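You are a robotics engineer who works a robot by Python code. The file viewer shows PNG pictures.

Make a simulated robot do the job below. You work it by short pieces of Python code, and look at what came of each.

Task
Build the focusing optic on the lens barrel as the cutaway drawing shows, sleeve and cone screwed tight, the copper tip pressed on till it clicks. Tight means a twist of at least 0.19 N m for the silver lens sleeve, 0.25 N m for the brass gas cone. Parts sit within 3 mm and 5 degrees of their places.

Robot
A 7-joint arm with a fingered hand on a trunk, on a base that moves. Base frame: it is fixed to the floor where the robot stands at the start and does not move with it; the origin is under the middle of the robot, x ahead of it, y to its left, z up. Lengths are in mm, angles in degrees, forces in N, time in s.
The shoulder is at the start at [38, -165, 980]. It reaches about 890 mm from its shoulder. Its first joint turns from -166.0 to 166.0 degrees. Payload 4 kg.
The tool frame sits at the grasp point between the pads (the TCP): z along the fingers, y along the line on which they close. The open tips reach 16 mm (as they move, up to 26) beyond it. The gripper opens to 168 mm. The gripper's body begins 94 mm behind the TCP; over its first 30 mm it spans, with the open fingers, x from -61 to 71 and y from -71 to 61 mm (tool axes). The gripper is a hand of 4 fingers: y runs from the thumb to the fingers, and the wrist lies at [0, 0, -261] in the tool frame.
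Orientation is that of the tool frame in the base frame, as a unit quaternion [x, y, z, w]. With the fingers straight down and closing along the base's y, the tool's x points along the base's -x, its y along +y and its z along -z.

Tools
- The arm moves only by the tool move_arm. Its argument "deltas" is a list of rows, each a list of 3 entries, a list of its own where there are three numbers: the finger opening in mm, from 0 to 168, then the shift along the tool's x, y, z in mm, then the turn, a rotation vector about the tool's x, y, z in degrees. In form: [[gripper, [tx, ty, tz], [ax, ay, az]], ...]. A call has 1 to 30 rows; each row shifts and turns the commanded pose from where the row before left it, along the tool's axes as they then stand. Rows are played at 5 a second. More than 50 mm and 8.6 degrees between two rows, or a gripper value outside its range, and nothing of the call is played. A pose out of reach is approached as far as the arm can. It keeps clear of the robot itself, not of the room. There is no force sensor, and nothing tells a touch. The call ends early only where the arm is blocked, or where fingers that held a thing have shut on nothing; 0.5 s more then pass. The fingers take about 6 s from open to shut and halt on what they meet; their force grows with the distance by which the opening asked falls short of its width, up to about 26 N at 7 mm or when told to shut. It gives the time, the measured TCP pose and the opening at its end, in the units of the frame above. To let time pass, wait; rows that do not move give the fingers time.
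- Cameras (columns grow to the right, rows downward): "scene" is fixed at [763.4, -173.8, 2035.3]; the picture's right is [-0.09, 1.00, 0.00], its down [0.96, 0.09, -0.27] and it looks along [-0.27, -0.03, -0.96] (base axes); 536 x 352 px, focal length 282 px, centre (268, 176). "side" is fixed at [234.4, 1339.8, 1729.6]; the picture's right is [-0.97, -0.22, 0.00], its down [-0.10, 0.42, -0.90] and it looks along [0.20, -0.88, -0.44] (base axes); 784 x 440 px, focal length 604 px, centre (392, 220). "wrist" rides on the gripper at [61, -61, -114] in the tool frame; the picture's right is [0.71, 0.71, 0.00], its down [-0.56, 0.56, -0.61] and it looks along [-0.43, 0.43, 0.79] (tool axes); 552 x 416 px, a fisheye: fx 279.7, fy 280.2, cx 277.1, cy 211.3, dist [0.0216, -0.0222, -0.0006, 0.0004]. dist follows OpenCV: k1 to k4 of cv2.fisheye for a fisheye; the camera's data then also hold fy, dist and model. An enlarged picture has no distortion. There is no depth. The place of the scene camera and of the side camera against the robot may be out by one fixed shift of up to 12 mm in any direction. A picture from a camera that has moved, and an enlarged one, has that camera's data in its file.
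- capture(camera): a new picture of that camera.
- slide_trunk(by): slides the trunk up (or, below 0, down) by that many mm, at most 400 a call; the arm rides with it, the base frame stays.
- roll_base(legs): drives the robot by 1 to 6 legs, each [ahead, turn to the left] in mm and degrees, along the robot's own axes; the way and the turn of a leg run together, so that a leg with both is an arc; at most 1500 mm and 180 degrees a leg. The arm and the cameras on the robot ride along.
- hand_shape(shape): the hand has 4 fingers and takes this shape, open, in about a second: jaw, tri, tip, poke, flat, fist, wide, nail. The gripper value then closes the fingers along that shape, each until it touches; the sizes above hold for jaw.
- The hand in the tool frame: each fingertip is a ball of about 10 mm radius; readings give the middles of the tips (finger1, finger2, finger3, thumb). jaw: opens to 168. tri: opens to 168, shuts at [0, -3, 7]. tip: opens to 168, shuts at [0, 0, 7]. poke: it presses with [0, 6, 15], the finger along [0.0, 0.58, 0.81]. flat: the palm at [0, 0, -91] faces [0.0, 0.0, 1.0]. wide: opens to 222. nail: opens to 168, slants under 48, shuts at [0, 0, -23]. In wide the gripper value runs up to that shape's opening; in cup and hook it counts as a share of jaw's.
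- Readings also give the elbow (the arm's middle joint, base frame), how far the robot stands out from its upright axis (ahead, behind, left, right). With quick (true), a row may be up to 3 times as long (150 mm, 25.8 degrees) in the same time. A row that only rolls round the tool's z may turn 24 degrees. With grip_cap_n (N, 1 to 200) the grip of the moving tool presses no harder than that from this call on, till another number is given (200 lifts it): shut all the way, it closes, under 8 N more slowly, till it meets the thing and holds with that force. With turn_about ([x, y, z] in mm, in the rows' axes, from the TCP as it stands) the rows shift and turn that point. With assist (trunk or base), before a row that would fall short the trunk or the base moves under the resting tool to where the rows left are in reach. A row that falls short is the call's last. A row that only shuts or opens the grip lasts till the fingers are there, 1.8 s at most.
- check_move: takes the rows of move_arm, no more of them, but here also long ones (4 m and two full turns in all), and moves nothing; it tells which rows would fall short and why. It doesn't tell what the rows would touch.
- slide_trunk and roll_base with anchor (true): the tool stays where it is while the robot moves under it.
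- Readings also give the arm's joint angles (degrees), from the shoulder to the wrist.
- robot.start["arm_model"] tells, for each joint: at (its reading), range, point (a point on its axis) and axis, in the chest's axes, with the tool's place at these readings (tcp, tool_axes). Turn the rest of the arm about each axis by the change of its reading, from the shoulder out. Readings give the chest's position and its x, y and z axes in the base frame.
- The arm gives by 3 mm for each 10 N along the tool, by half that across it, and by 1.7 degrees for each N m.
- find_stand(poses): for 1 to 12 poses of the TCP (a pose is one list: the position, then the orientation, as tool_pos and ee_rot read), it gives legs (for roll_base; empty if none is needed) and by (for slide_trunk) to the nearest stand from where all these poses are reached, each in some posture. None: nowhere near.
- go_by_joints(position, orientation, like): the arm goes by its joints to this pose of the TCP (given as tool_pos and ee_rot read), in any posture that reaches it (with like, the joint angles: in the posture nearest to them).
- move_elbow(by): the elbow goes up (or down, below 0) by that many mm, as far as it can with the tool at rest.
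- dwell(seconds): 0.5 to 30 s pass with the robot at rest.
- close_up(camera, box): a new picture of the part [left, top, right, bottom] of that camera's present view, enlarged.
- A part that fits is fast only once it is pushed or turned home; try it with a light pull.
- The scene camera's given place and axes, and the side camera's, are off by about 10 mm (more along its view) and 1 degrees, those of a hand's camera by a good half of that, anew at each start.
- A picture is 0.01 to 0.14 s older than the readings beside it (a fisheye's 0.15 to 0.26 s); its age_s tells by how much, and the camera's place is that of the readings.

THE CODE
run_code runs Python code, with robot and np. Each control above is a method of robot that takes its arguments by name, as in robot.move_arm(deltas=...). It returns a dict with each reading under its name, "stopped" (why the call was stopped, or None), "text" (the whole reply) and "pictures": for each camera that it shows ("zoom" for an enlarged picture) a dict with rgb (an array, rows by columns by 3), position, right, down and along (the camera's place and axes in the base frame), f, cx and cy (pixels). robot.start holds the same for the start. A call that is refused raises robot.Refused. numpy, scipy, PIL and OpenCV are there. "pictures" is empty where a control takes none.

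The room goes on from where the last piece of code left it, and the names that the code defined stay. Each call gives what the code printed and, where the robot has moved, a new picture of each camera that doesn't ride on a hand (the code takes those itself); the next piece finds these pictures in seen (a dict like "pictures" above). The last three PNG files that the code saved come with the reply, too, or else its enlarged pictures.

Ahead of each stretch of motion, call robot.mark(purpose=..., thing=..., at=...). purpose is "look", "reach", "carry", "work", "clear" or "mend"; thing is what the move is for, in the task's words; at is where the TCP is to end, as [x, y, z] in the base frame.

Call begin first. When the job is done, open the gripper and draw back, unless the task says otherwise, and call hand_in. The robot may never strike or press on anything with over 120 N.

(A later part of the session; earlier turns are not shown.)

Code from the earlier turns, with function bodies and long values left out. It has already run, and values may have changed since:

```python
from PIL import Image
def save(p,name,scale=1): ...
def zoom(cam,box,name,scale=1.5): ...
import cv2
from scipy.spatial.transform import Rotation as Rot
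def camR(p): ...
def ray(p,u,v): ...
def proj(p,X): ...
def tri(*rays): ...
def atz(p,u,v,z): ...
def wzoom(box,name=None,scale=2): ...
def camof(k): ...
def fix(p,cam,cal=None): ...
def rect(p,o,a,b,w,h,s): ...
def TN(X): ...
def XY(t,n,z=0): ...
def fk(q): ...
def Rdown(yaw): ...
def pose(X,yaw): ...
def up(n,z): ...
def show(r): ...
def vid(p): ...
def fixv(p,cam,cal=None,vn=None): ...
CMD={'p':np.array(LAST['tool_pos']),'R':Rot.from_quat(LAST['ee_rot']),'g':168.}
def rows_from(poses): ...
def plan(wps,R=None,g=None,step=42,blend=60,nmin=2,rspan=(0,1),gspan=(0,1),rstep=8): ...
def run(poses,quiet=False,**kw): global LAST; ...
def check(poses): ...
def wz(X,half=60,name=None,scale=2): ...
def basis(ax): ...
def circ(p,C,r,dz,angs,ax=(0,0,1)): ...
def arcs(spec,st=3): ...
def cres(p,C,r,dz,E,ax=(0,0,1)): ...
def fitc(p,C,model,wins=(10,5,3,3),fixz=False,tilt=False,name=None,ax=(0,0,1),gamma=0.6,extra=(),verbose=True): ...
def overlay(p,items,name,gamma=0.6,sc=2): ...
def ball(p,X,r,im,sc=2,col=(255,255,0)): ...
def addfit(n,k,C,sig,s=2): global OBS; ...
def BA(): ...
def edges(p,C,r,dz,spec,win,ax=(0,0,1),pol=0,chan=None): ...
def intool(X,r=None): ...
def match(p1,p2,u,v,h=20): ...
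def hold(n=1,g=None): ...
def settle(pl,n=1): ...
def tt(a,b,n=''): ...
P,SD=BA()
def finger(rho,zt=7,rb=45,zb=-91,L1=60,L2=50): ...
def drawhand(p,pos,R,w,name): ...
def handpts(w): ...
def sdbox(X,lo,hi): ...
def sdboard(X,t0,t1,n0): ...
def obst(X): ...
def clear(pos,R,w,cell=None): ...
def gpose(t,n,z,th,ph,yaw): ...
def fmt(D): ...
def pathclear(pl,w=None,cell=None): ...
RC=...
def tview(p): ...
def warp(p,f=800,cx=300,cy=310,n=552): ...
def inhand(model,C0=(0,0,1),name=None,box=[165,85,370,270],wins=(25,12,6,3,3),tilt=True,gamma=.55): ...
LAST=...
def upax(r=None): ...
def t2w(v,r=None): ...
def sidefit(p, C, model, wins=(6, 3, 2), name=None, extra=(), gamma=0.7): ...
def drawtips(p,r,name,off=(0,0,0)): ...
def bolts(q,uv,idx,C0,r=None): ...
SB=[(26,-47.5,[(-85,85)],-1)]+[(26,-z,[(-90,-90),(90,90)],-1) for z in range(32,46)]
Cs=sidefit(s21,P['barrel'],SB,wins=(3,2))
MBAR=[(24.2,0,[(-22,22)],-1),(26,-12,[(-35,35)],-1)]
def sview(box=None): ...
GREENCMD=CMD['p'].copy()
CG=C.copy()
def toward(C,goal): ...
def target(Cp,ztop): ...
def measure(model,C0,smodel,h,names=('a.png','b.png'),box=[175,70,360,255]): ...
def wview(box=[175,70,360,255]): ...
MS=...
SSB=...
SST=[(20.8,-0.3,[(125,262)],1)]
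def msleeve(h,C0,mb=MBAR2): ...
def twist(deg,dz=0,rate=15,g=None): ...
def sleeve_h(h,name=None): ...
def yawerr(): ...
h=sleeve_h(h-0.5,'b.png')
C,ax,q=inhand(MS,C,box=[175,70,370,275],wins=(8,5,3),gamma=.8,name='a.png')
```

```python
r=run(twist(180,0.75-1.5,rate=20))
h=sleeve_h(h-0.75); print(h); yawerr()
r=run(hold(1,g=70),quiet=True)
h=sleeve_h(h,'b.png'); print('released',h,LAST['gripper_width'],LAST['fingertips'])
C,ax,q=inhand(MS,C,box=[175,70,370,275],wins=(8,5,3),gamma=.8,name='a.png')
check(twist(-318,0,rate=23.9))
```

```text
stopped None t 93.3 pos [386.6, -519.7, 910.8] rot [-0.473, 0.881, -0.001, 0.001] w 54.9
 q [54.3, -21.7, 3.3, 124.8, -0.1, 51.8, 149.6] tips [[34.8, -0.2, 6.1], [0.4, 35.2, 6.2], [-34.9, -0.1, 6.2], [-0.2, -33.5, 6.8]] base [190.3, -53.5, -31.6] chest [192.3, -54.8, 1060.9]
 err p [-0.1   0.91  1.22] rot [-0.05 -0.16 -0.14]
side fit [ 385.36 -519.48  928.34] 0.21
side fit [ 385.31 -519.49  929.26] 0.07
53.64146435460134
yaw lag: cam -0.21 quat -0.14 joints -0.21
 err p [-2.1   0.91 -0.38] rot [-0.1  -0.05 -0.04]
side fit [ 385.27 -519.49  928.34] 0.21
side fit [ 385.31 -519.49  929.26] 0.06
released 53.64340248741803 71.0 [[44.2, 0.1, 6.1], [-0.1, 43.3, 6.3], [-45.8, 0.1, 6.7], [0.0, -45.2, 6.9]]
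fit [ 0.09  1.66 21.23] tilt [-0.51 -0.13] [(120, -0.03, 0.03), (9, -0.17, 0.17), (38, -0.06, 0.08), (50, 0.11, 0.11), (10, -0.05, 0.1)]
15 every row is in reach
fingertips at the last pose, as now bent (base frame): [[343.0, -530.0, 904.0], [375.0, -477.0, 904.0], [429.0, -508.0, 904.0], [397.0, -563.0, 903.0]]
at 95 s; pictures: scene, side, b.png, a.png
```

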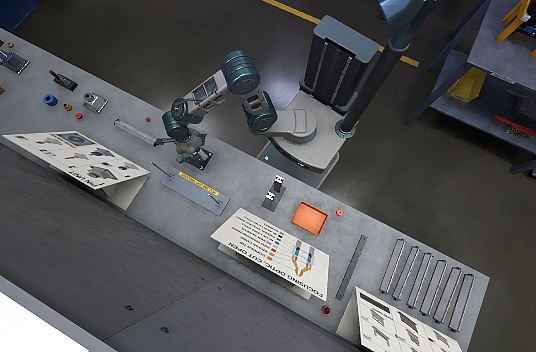

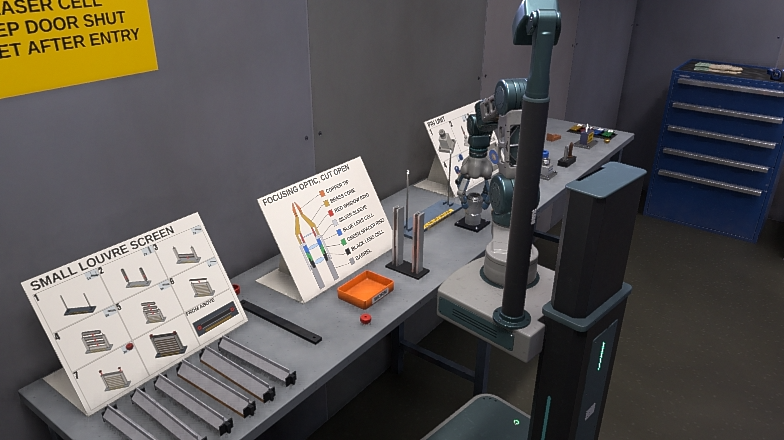

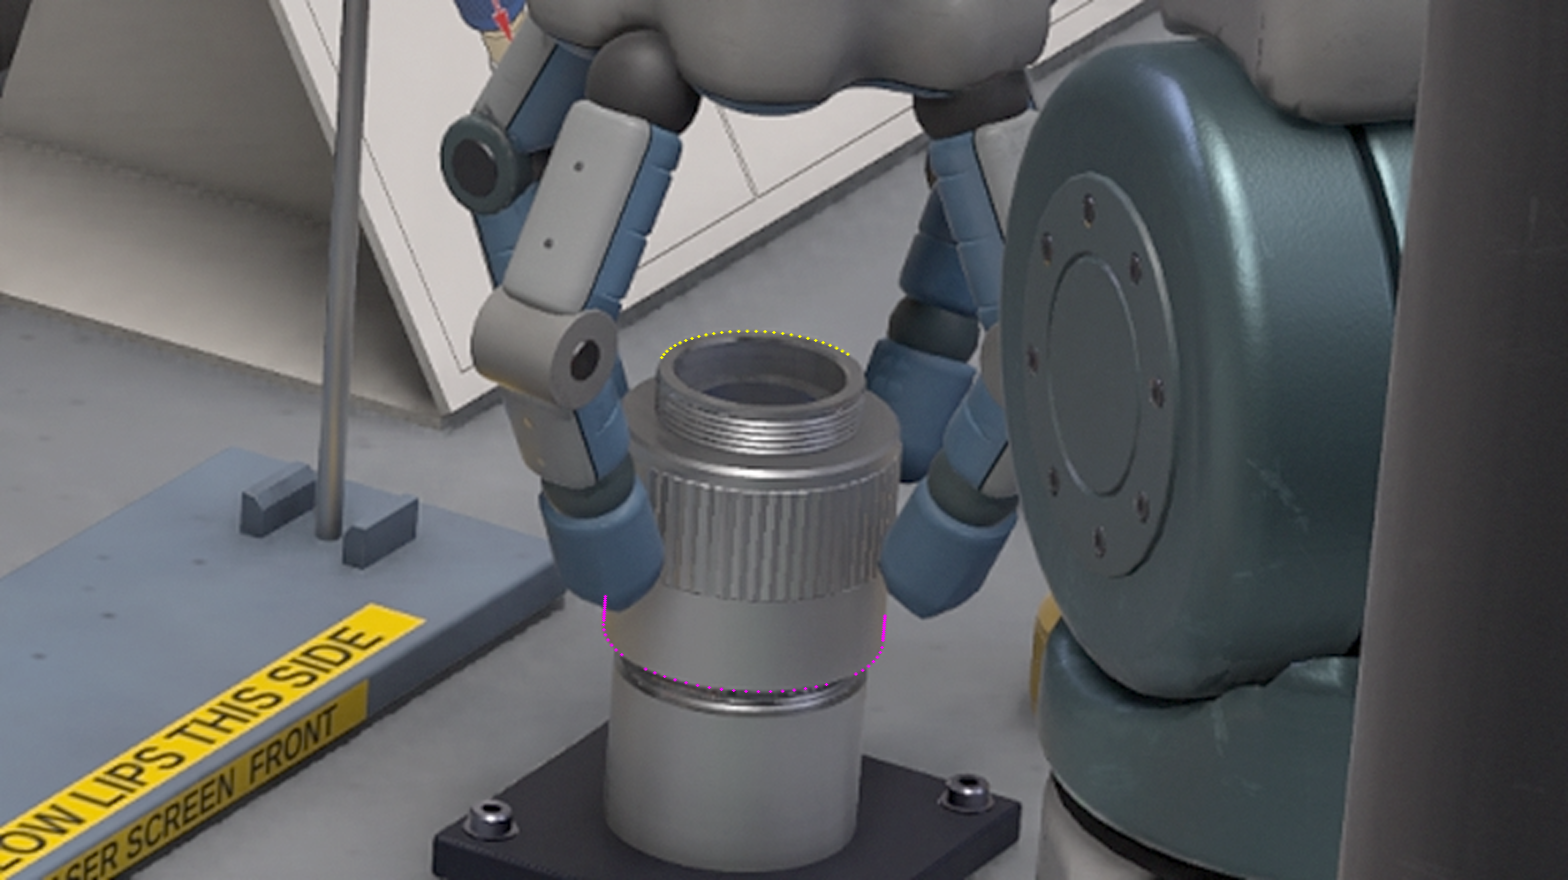

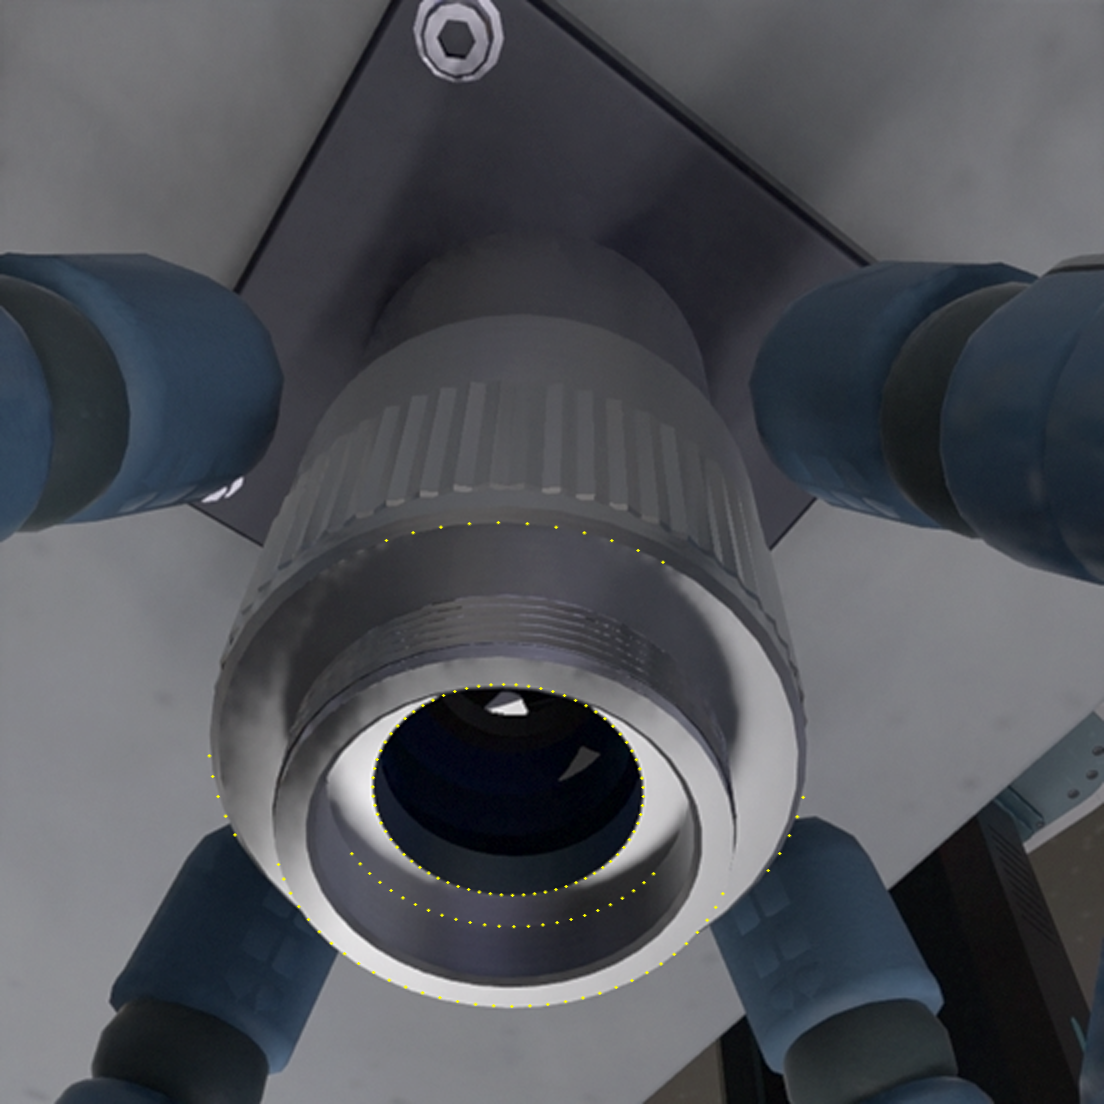

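```python
def stroke(deg,gc,go,dzback=0,pitch=1.5,fwd=None,cap=14):
    run(twist(-deg,dzback,rate=23.5),quiet=True); print(' back q',LAST['joint angles'])
    run(hold(1,g=gc),quiet=True,grip_cap_n=cap)
    fwd=deg if fwd is None else fwd
    run(twist(fwd,fwd/360*pitch,rate=20))
for i in range(2):
    stroke(300,47,70,dzback=-0.5 if i==0 else 0)
    h2=sleeve_h(h-1.25,'b.png'); print('h',h2,h-h2); e=yawerr()
    ok=abs(h-h2-1.25)<0.2 and abs(e)<0.6; h=h2
    if not ok: break
    r=run(hold(1,g=70),quiet=True)
C,ax,q=inhand(MS,C,box=[175,70,370,275],wins=(8,5,3),gamma=.8,name='a.png')
```

```text
err p [-1.2  -0.29 -0.68] rot [0.12 0.11 0.19]
 back q [83.6, -61.8, 14.6, 110.4, -0.1, 55.3, -140.0]
 err p [-1.4  -0.09 -0.98] rot [ 0.35  0.1  -0.15]
stopped None t 102.9 pos [386.1, -520.3, 908.6] rot [-0.473, 0.881, 0.001, 0.001] w 55.5
 q [54.9, -22.4, 3.9, 124.5, -0.2, 51.8, 149.8] tips [[35.0, -0.3, 6.5], [-0.7, 35.3, 5.9], [-35.7, 0.1, 5.9], [-0.4, -34.8, 6.2]] base [190.3, -53.5, -31.6] chest [191.3, -54.2, 1058.8]
 err p [-0.6   0.31 -0.23] rot [ 0.16 -0.05 -0.14]
side fit [ 385.4  -519.48  927.07] 0.29
side fit [ 385.37 -519.48  928.02] 0.06
h 52.40024428149991 1.243158205918121
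yaw lag: cam -0.14 quat -0.14 joints -0.31
 err p [-1.7   1.21  0.27] rot [ 0.36  0.06 -0.14]
 err p [-1.7   0.71  0.77] rot [0.   0.11 0.31]
 back q [85.1, -63.7, 15.2, 109.7, 0.0, 55.2, -139.7]
 err p [-1.6   0.71  0.27] rot [ 0.23 -0.01 -0.04]
stopped None t 112.6 pos [384.8, -518.9, 906.9] rot [-0.473, 0.881, 0.002, 0.0] w 55.9
 q [56.7, -25.3, 4.3, 124.4, 0.1, 51.4, 150.8] tips [[35.2, 0.5, 5.8], [-0.3, 35.8, 5.5], [-35.4, 0.1, 5.8], [-0.3, -35.4, 6.0]] base [190.3, -53.5, -31.6] chest [190.9, -53.9, 1059.4]
 err p [-1.9   1.71 -0.68] rot [ 0.2   0.11 -0.14]
side fit [ 385.4  -519.48  925.88] 0.23
side fit [ 385.36 -519.48  926.77] 0.06
h 51.155308625396856 1.2449356561030527
yaw lag: cam -0.31 quat -0.14 joints -0.21
 err p [-2.    1.71 -0.78] rot [ 0.2   0.11 -0.14]
fit [ 0.72  1.02 21.24] tilt [-0.42 -0.28] [(120, -0.03, 0.04), (11, -0.15, 0.15), (35, -0.08, 0.13), (51, 0.11, 0.11), (6, -0.04, 0.06)]
at 114 s; pictures: scene, side, b.png, a.png
```

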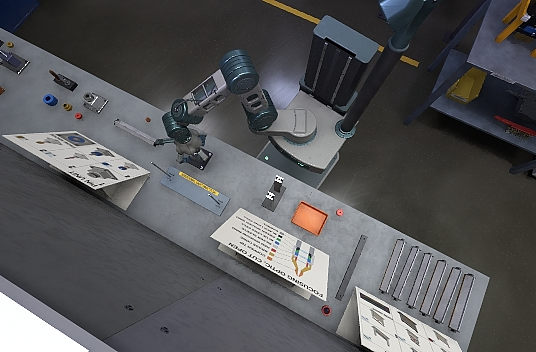

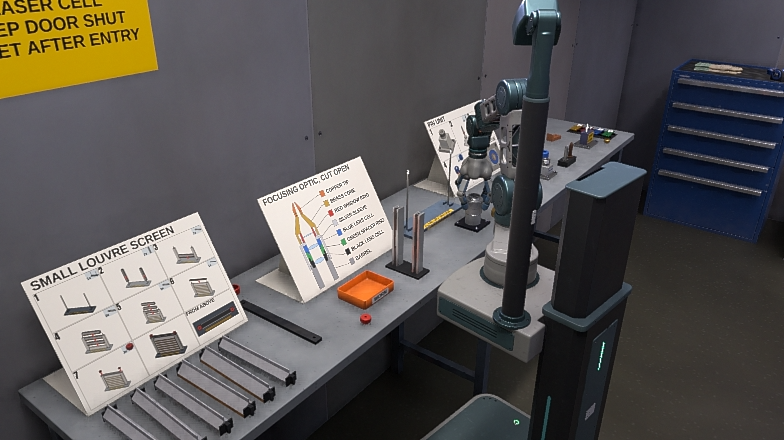

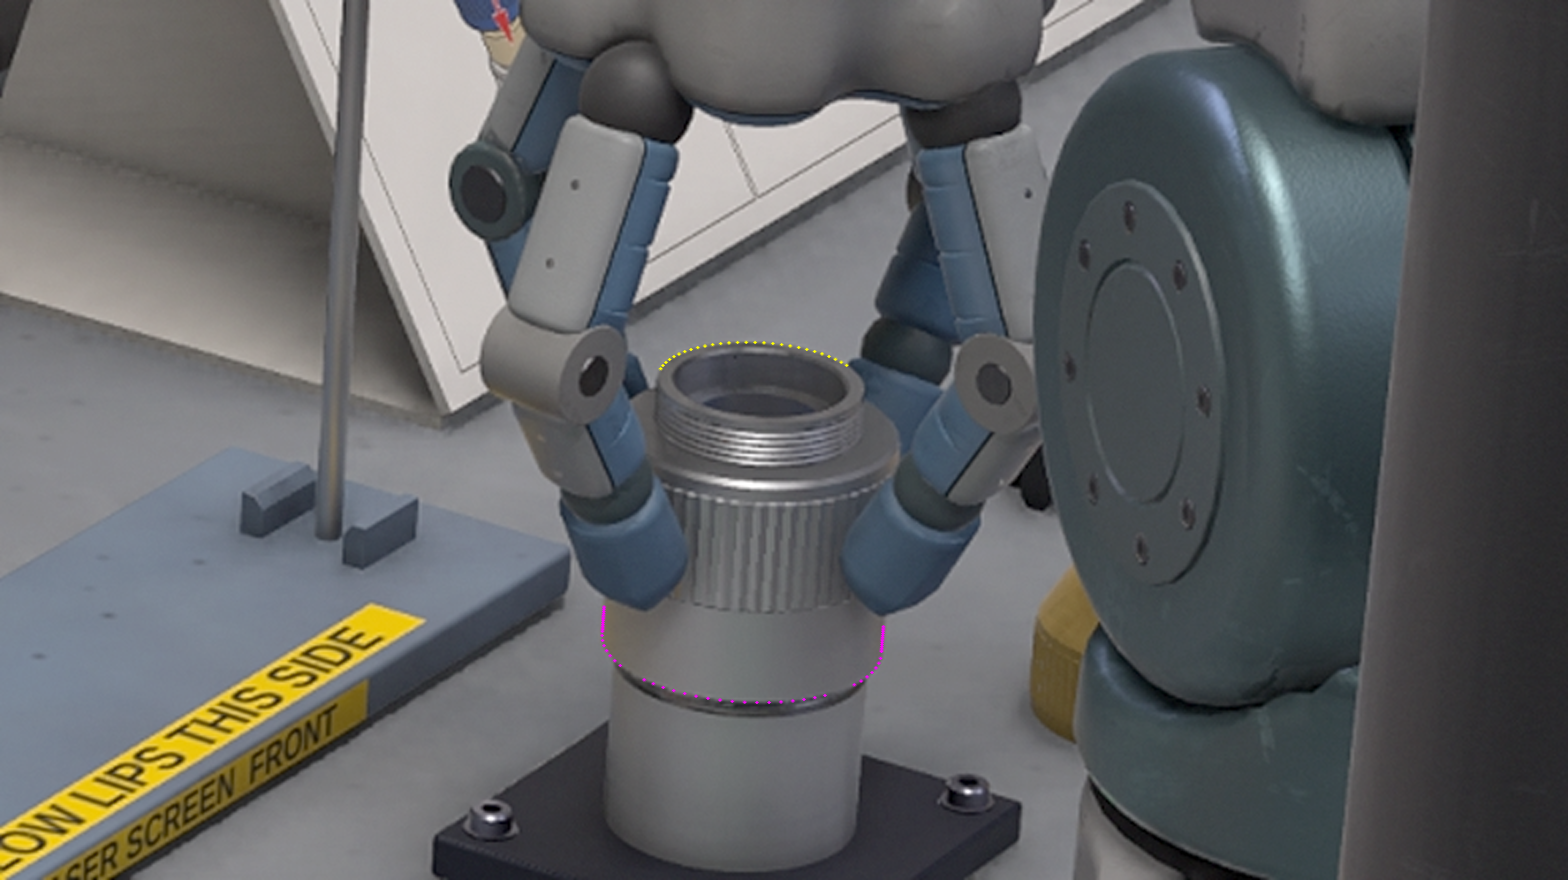

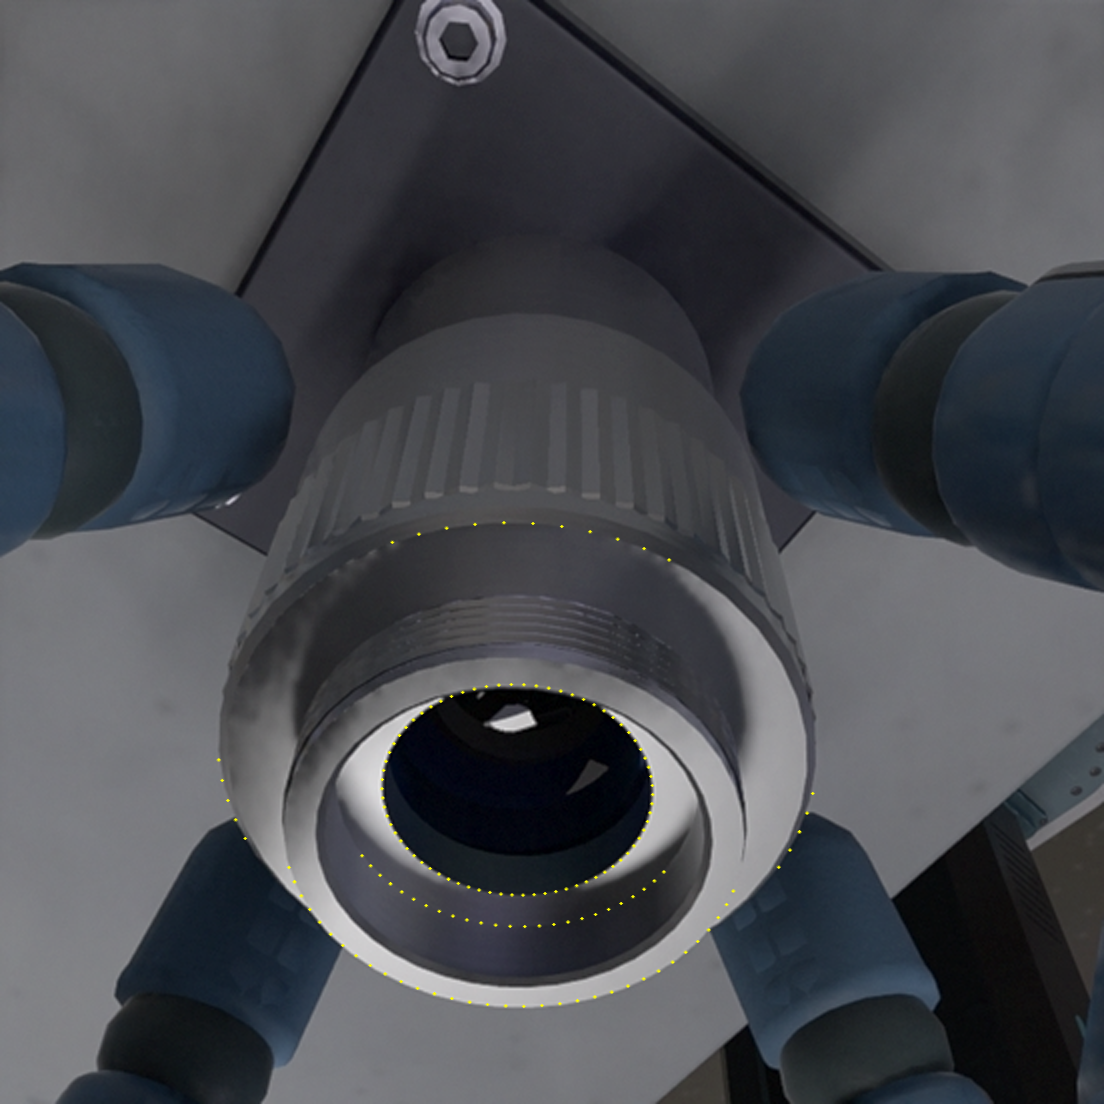

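```python
stroke(300,47,70,fwd=190)
e=yawerr(); tot=190; qs=[wview([175,70,370,275])]
while e<0.35 and tot<300:
    run(twist(12,0.05,rate=6),quiet=True); tot+=12; print(tot,np.array(LAST['fingertips']).tolist()); e=yawerr(); qs.append(wview([175,70,370,275]))
h=sleeve_h(h-0.9,'b.png'); print(h)
Image.fromarray(np.vstack([cv2.resize((255*(x['rgb'][150:330]/255.)**.7).astype(np.uint8),None,fx=2,fy=2) for x in [qs[0]]+qs[-2:]])).save('a.png')
```

```text
err p [-0.8   1.11 -1.48] rot [-0.23  0.12  0.08]
 back q [83.5, -62.0, 14.5, 111.2, 0.3, 54.1, -139.8]
 err p [-0.4   0.31 -1.98] rot [-0.11  0.12 -0.15]
stopped None t 121.3 pos [388.0, -518.7, 904.7] rot [0.993, -0.116, 0.0, 0.001] w 54.4
 q [70.1, -44.6, 8.8, 119.1, 0.2, 52.1, 46.3] tips [[33.9, 0.1, 6.1], [0.2, 35.1, 6.2], [-35.2, -0.7, 5.5], [0.1, -34.9, 6.2]] base [190.3, -53.5, -31.6] chest [192.5, -53.7, 1060.8]
 err p [ 1.3   1.91 -2.09] rot [-0.11  0.01  0.07]
yaw lag: cam 0.22 quat 0.07 joints 0.19
 err p [ 1.3   1.91 -1.84] rot [0.14 0.09 0.44]
202 [[33.9, 0.1, 6.1], [0.4, 35.9, 6.0], [-35.2, -0.7, 5.5], [0.1, -34.9, 6.2]]
yaw lag: cam 0.41 quat 0.44 joints 0.49
side fit [ 385.38 -519.48  925.02] 0.22
side fit [ 385.32 -519.49  925.95] 0.07
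50.330661708361845
at 123 s; pictures: scene, side, b.png, a.png
```

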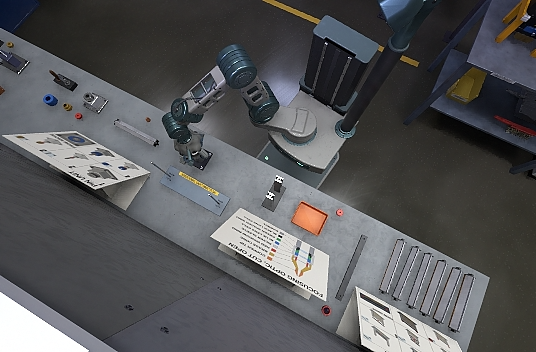

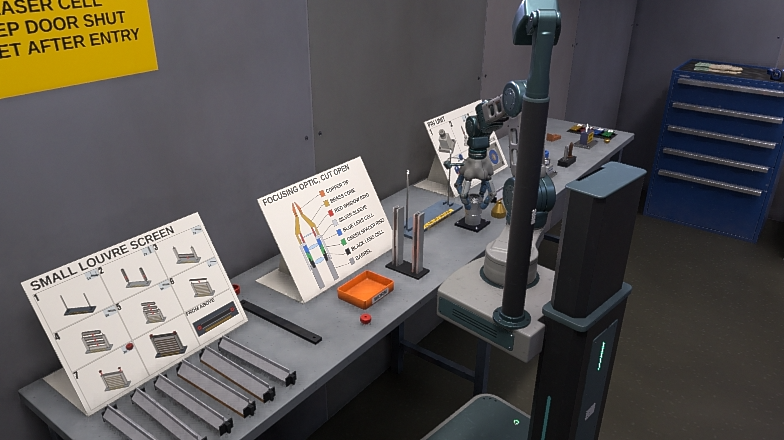

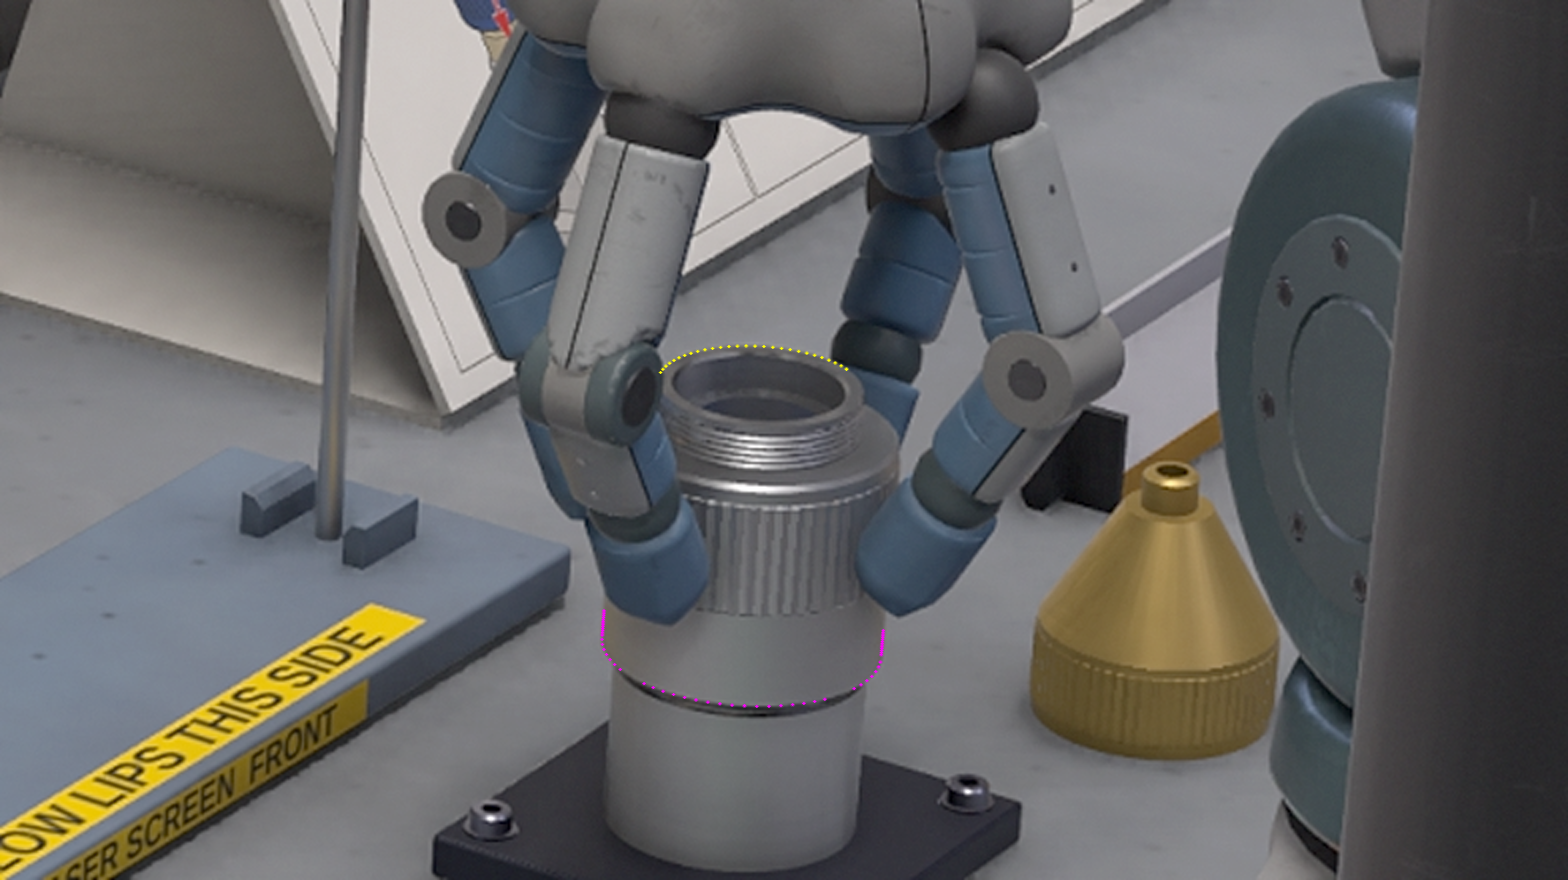

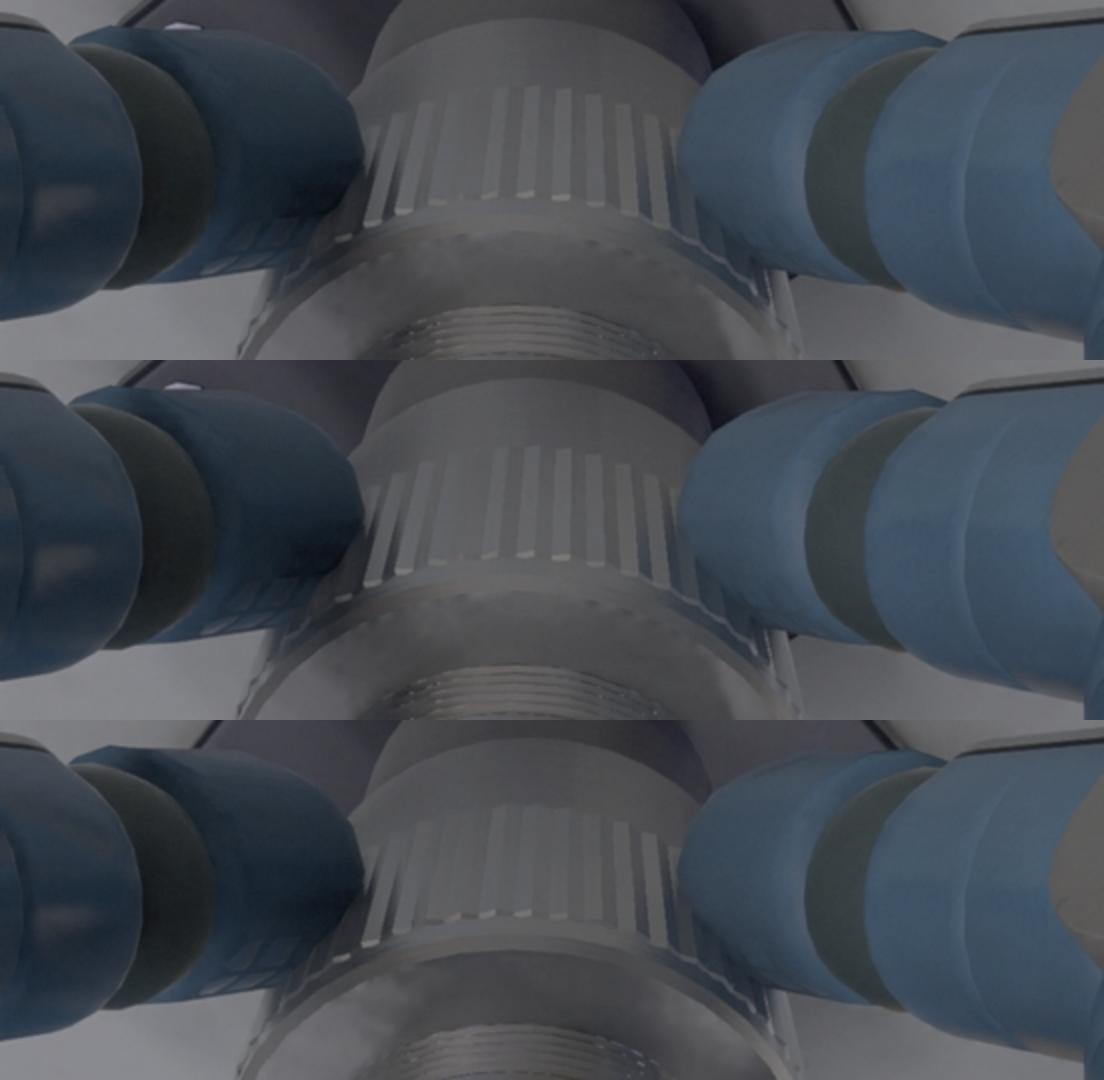

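```python
run(twist(12,0.05,rate=6)); tot+=12; e=yawerr(); qs.append(wview([175,70,370,275]))
h=sleeve_h(h); print(h)
Image.fromarray(np.vstack([cv2.resize((255*(x['rgb'][150:330]/255.)**.7).astype(np.uint8),None,fx=2,fy=2) for x in qs[-3:]])).save('a.png')
```

```text
stopped None t 123.4 pos [388.1, -518.8, 904.9] rot [0.95, -0.313, -0.001, -0.001] w 54.0
 q [66.8, -40.0, 7.6, 120.7, -0.1, 51.9, 68.3] tips [[33.9, 0.1, 6.1], [0.4, 35.9, 6.0], [-36.2, -0.4, 6.1], [0.1, -34.9, 6.2]] base [190.3, -53.5, -31.6] chest [192.7, -54.0, 1060.9]
 err p [ 1.4   1.81 -1.79] rot [0.15 0.07 0.93]
yaw lag: cam 1.03 quat 0.93 joints 0.89
side fit [ 385.39 -519.48  924.98] 0.21
side fit [ 385.36 -519.48  925.9 ] 0.08
50.27976424230485
at 123 s; pictures: scene, side, a.png
```

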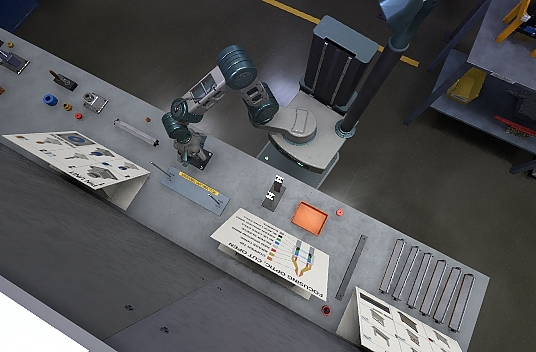

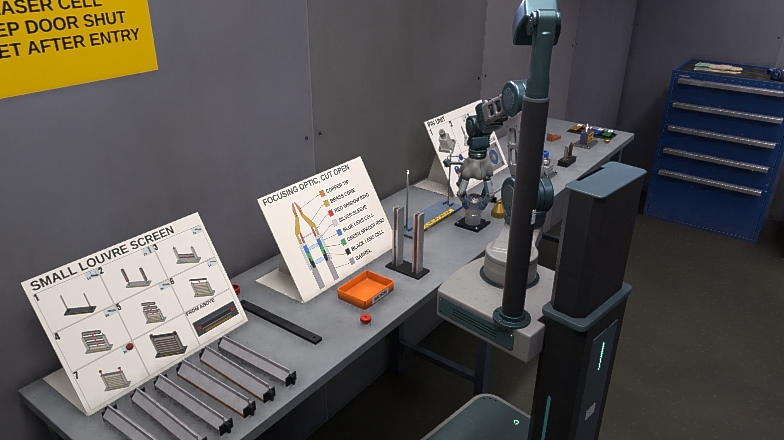

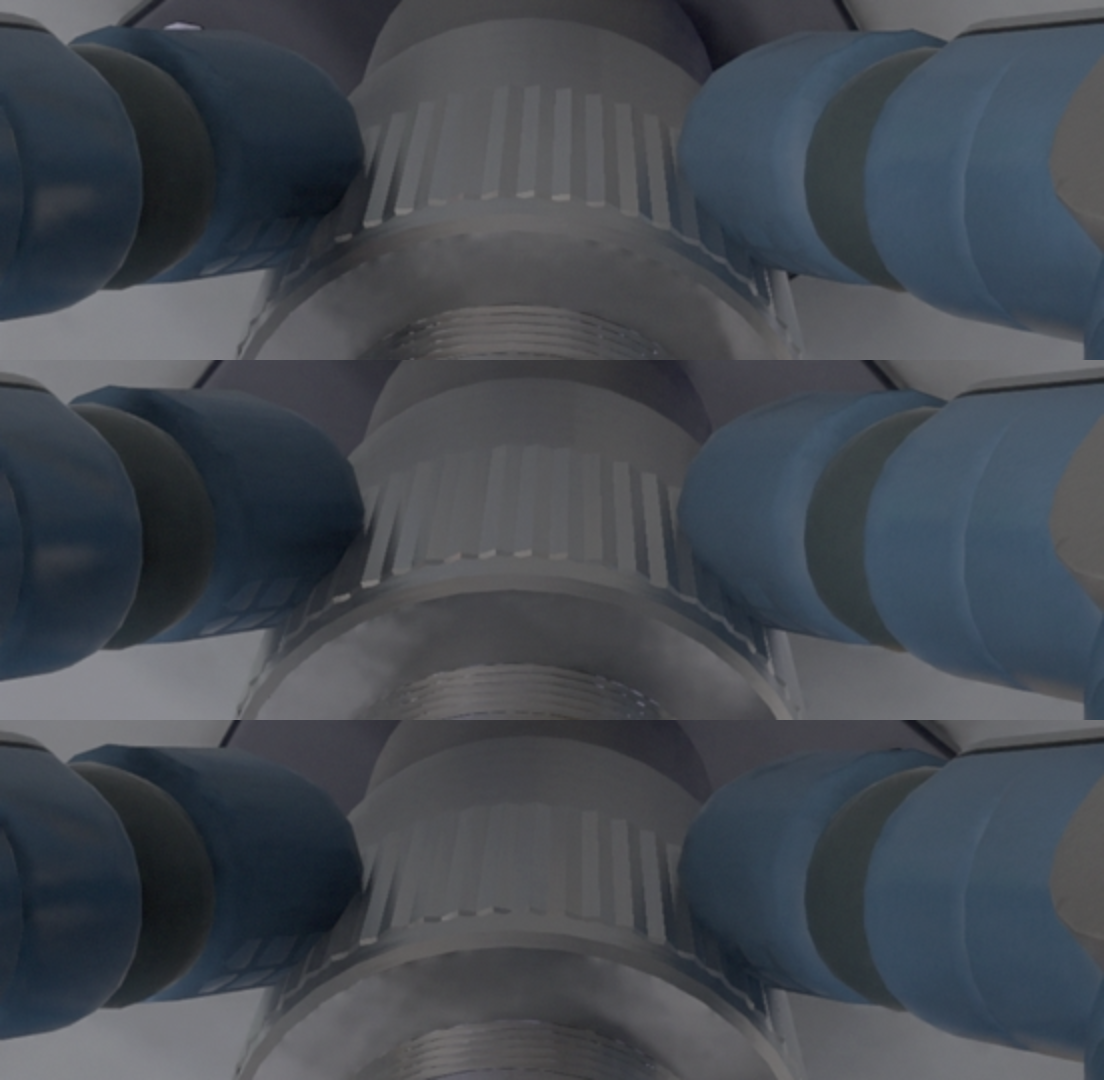

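```python
robot.mark(purpose='clear',thing='silver sleeve',at=XY(-326,400,1090).round().tolist())
r=run(hold(1,g=72),quiet=True,grip_cap_n=200); yawerr()
pl=plan([CMD['p']+[0,0,70],XY(-326,400,1090)],R=Rdown(-155.5),g=50,blend=40,step=40,rspan=(.15,1),gspan=(.3,1)); pathclear(pl); check(pl)
r=run(pl)
h=sleeve_h(h,'b.png'); print(h, TN(np.array(r['chest position'])), r['stands out'])
```

```text
err p [-0.1   1.21 -1.89] rot [ 0.11 -0.04 -0.16]
yaw lag: cam -0.21 quat -0.16 joints -0.21
{'table': 82.3, 'plate': 299.3, 'post2': 283.2, 'post1': 283.0, 'tray': 424.4, 'board': 241.7, 'louvre': 784.7, 'wall': 270.9, 'rod1': 129.2, 'rod2': 63.8}
12 every row is in reach
fingertips at the last pose, as now bent (base frame): [[278.0, -438.0, 1083.0], [255.0, -499.0, 1084.0], [195.0, -476.0, 1083.0], [218.0, -416.0, 1084.0]]
stopped None t 127.9 pos [236.1, -455.8, 1089.4] rot [0.978, 0.211, 0.0, 0.001] w 50.3
 q [88.9, -49.3, -18.1, 109.2, 1.5, 88.8, -6.8] tips [[34.2, 0.1, 6.9], [0.7, 33.9, 6.4], [-33.5, -0.5, 6.1], [-0.1, -33.9, 6.3]] base [190.3, -53.5, -31.6] chest [192.2, -54.3, 1059.8]
 err p [-0.49  2.79 -0.6 ] rot [-0.11 -0.02 -0.15]
side fit [ 385.4  -519.48  924.97] 0.22
Traceback (most recent call last):
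  File "code74", line 6, in <module>
    h=sleeve_h(h,'b.png'); print(h, TN(np.array(r['chest position'])), r['stands out'])
  File "code69", line 10, in sleeve_h
    s=sview(); Cp=sidefit(s,Cs+[0,0,h-0.9],SSB,wins=(6,3,2)); Ct=sidefit(s,Cp+[0,0,0.9],SST,wins=(3,2),name=name,extra=[(Cp,(0,0,1),SSB)]); return Ct[2]-Cs[2]
                                                                 ~~~~~~~^^^^^^^^^^^^^^^^^^^^^^^^^^^^^^^^^^^^^^^^^^^^^^^^^^^^^^^^^^^^^^^^^^
  File "code42", line 15, in sidefit
    s=least_squares(f,[0,0],loss='cauchy',f_scale=0.15*w); C=C+lat*s.x[0]+[0,0,s.x[1]]
  File "code42", line 14, in f
    return np.concatenate(out)
           ~~~~~~~~~~~~~~^^^^^
ValueError: need at least one array to concatenate
at 128 s; pictures: scene, side, 278_zoom.png
```

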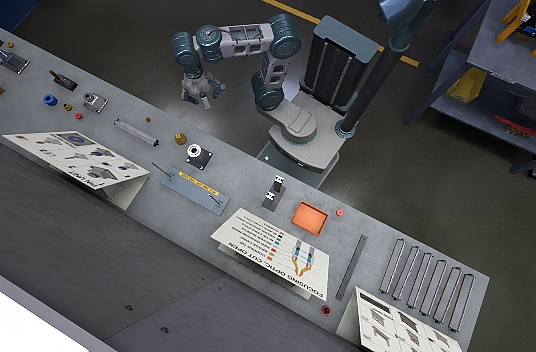

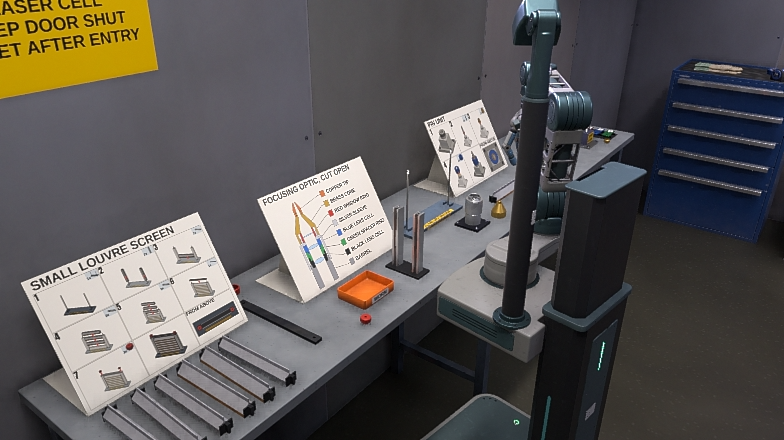

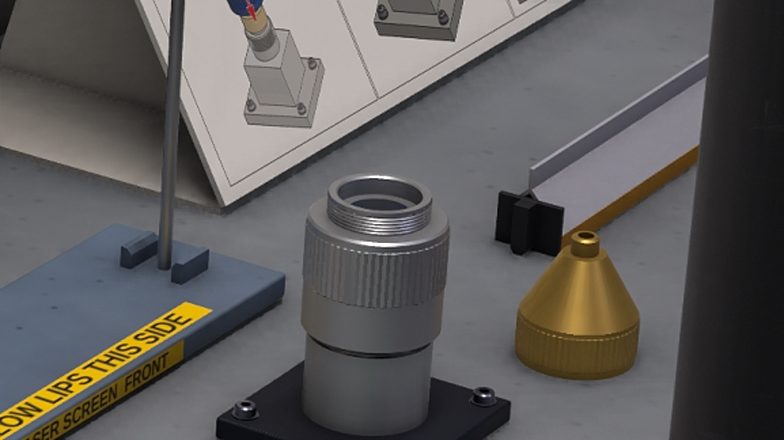

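```python
a=robot.capture(camera='scene')['pictures']['scene']; save(a,'a.png',2)
b=robot.capture(camera='side')['pictures']['side']; save(b,'b.png',1.5)
u,v=proj(fix(b,'side'),P['red'])[0]; print(u,v); u2,v2=proj(fix(a,'scene'),P['red'])[0]; print(u2,v2)
zoom('scene',[int(u2-45),int(v2-40),int(u2+45),int(v2+25)],'c.png',1.5)
print(MS,SSB,SST,SB,MBAR,CG,GREENCMD,sep='\n')
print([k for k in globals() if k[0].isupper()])
```

```text
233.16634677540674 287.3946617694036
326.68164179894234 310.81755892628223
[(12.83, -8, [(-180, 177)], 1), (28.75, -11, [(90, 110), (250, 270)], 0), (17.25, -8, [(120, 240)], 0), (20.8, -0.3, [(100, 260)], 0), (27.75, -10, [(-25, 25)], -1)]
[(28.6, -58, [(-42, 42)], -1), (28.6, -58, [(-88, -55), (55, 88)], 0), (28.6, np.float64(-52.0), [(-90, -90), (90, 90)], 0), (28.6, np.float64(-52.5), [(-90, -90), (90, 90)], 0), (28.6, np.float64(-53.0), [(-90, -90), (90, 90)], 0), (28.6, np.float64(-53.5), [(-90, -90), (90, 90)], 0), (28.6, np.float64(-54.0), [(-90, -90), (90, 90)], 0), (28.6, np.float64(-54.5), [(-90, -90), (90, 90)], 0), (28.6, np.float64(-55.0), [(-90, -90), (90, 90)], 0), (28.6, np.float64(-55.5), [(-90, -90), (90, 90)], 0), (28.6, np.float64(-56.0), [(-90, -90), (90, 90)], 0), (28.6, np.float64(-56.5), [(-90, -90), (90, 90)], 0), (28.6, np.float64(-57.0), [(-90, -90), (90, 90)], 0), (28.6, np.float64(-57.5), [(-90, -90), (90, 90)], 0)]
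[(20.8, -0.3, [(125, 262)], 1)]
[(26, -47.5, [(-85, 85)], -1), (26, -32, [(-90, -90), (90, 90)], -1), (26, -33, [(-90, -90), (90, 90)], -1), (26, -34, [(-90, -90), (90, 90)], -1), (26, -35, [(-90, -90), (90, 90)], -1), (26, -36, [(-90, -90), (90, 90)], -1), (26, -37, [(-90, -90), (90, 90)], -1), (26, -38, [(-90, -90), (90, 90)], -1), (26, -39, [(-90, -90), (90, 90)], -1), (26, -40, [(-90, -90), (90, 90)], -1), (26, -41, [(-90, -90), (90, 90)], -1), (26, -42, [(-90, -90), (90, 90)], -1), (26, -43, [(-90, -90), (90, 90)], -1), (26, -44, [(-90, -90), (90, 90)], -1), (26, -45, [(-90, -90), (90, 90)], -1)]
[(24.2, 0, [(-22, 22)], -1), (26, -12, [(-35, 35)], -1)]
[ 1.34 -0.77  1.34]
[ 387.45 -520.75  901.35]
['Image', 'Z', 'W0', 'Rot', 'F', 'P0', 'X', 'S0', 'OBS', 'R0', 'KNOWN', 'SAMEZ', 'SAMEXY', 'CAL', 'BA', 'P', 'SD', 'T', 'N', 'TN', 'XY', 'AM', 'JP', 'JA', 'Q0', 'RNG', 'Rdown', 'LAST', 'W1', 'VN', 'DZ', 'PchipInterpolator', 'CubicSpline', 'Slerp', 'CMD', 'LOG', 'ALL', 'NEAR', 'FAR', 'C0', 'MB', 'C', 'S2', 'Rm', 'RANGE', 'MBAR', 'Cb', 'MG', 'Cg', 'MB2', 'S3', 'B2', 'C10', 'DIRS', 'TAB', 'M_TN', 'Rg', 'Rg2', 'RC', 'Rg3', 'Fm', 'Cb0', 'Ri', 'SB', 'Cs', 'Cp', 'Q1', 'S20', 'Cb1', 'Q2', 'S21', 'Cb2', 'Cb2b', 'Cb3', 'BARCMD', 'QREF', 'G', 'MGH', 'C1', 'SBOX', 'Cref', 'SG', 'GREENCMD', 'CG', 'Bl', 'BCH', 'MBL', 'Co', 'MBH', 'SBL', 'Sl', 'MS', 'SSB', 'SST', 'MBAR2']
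at 128 s; pictures: a.png, b.png, c.png
```

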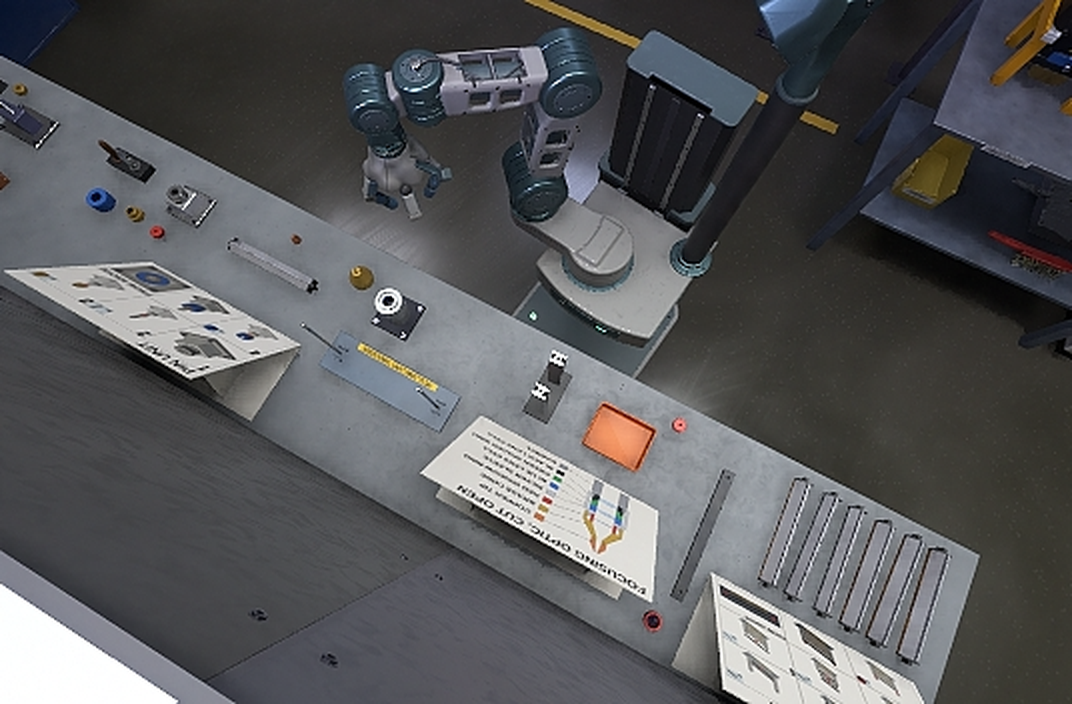

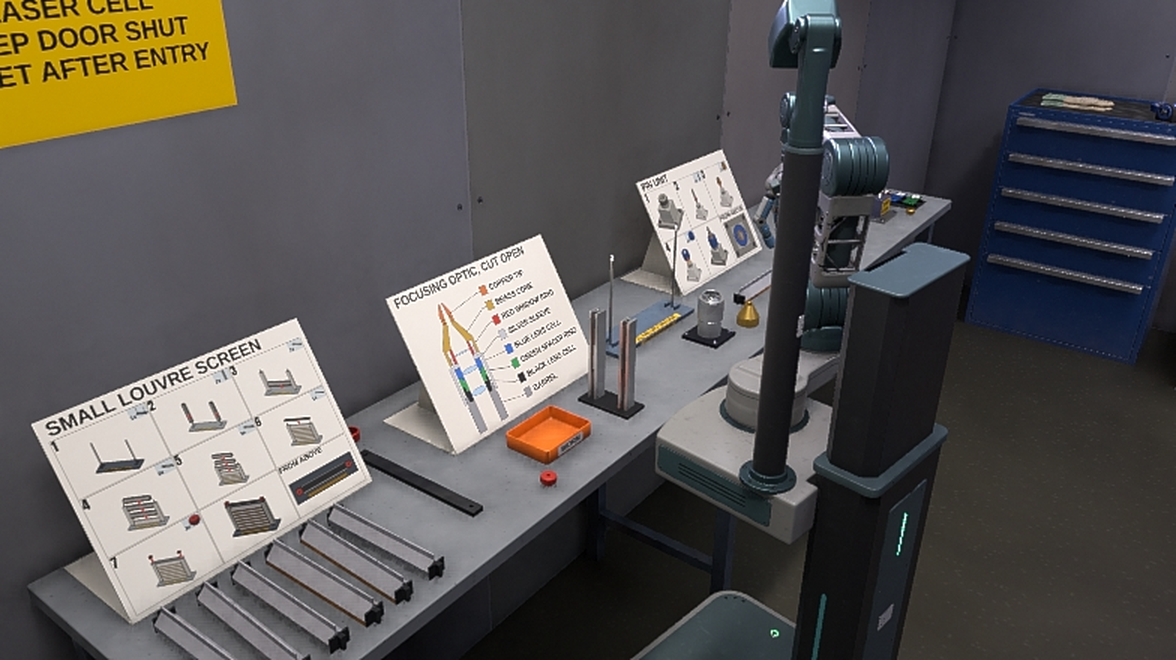

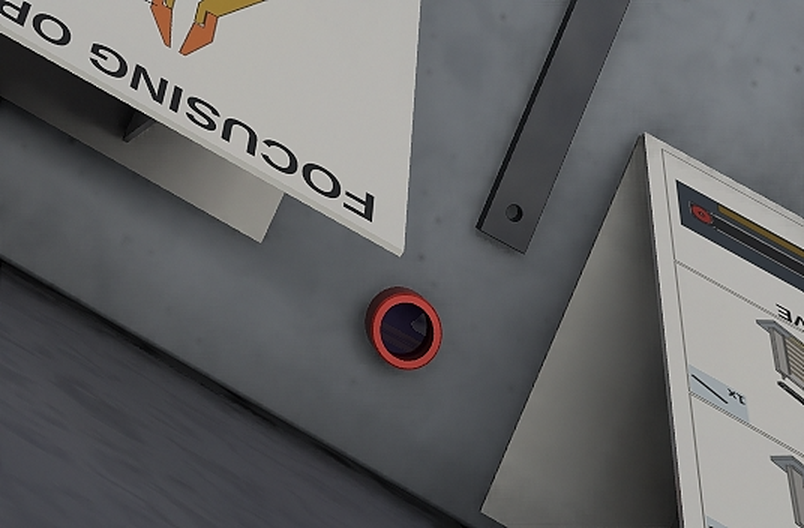

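```python
print({k:v for k,v in LAST.items() if k not in('pictures','text')})
za=zoom('scene',[250,70,370,200],'a.png',1.8)
zb=zoom('side',[420,230,600,380],'b.png',1.5)
```

```text
{'stopped': None, 'clock': 127.9, 'tool_pos': [236.1, -455.8, 1089.4], 'ee_rot': [0.978, 0.211, 0.0, 0.001], 'gripper_width': 50.3, 'shape': 'jaw', 'fingertips': [[34.2, 0.1, 6.9], [0.7, 33.9, 6.4], [-33.5, -0.5, 6.1], [-0.1, -33.9, 6.3]], 'joint angles': [88.9, -49.3, -18.1, 109.2, 1.5, 88.8, -6.8], 'elbow': [148.5, -182.6, 1320.3], "joints allow a turn about the tool's z of": [230.0, -170.0], 'trunk travel left (down, up)': [-544.0, 46.0], 'robot x, y, heading': [190.3, -53.5, -31.6], 'stands out': [320.0, 258.0, 267.0, 394.0], 'chest position': [192.2, -54.3, 1059.8], 'chest axes': [[0.8535, -0.5211, -0.0002], [0.5211, 0.8535, 0.0001], [0.0001, -0.0002, 1.0]]}
at 128 s; pictures: a.png, b.png
```

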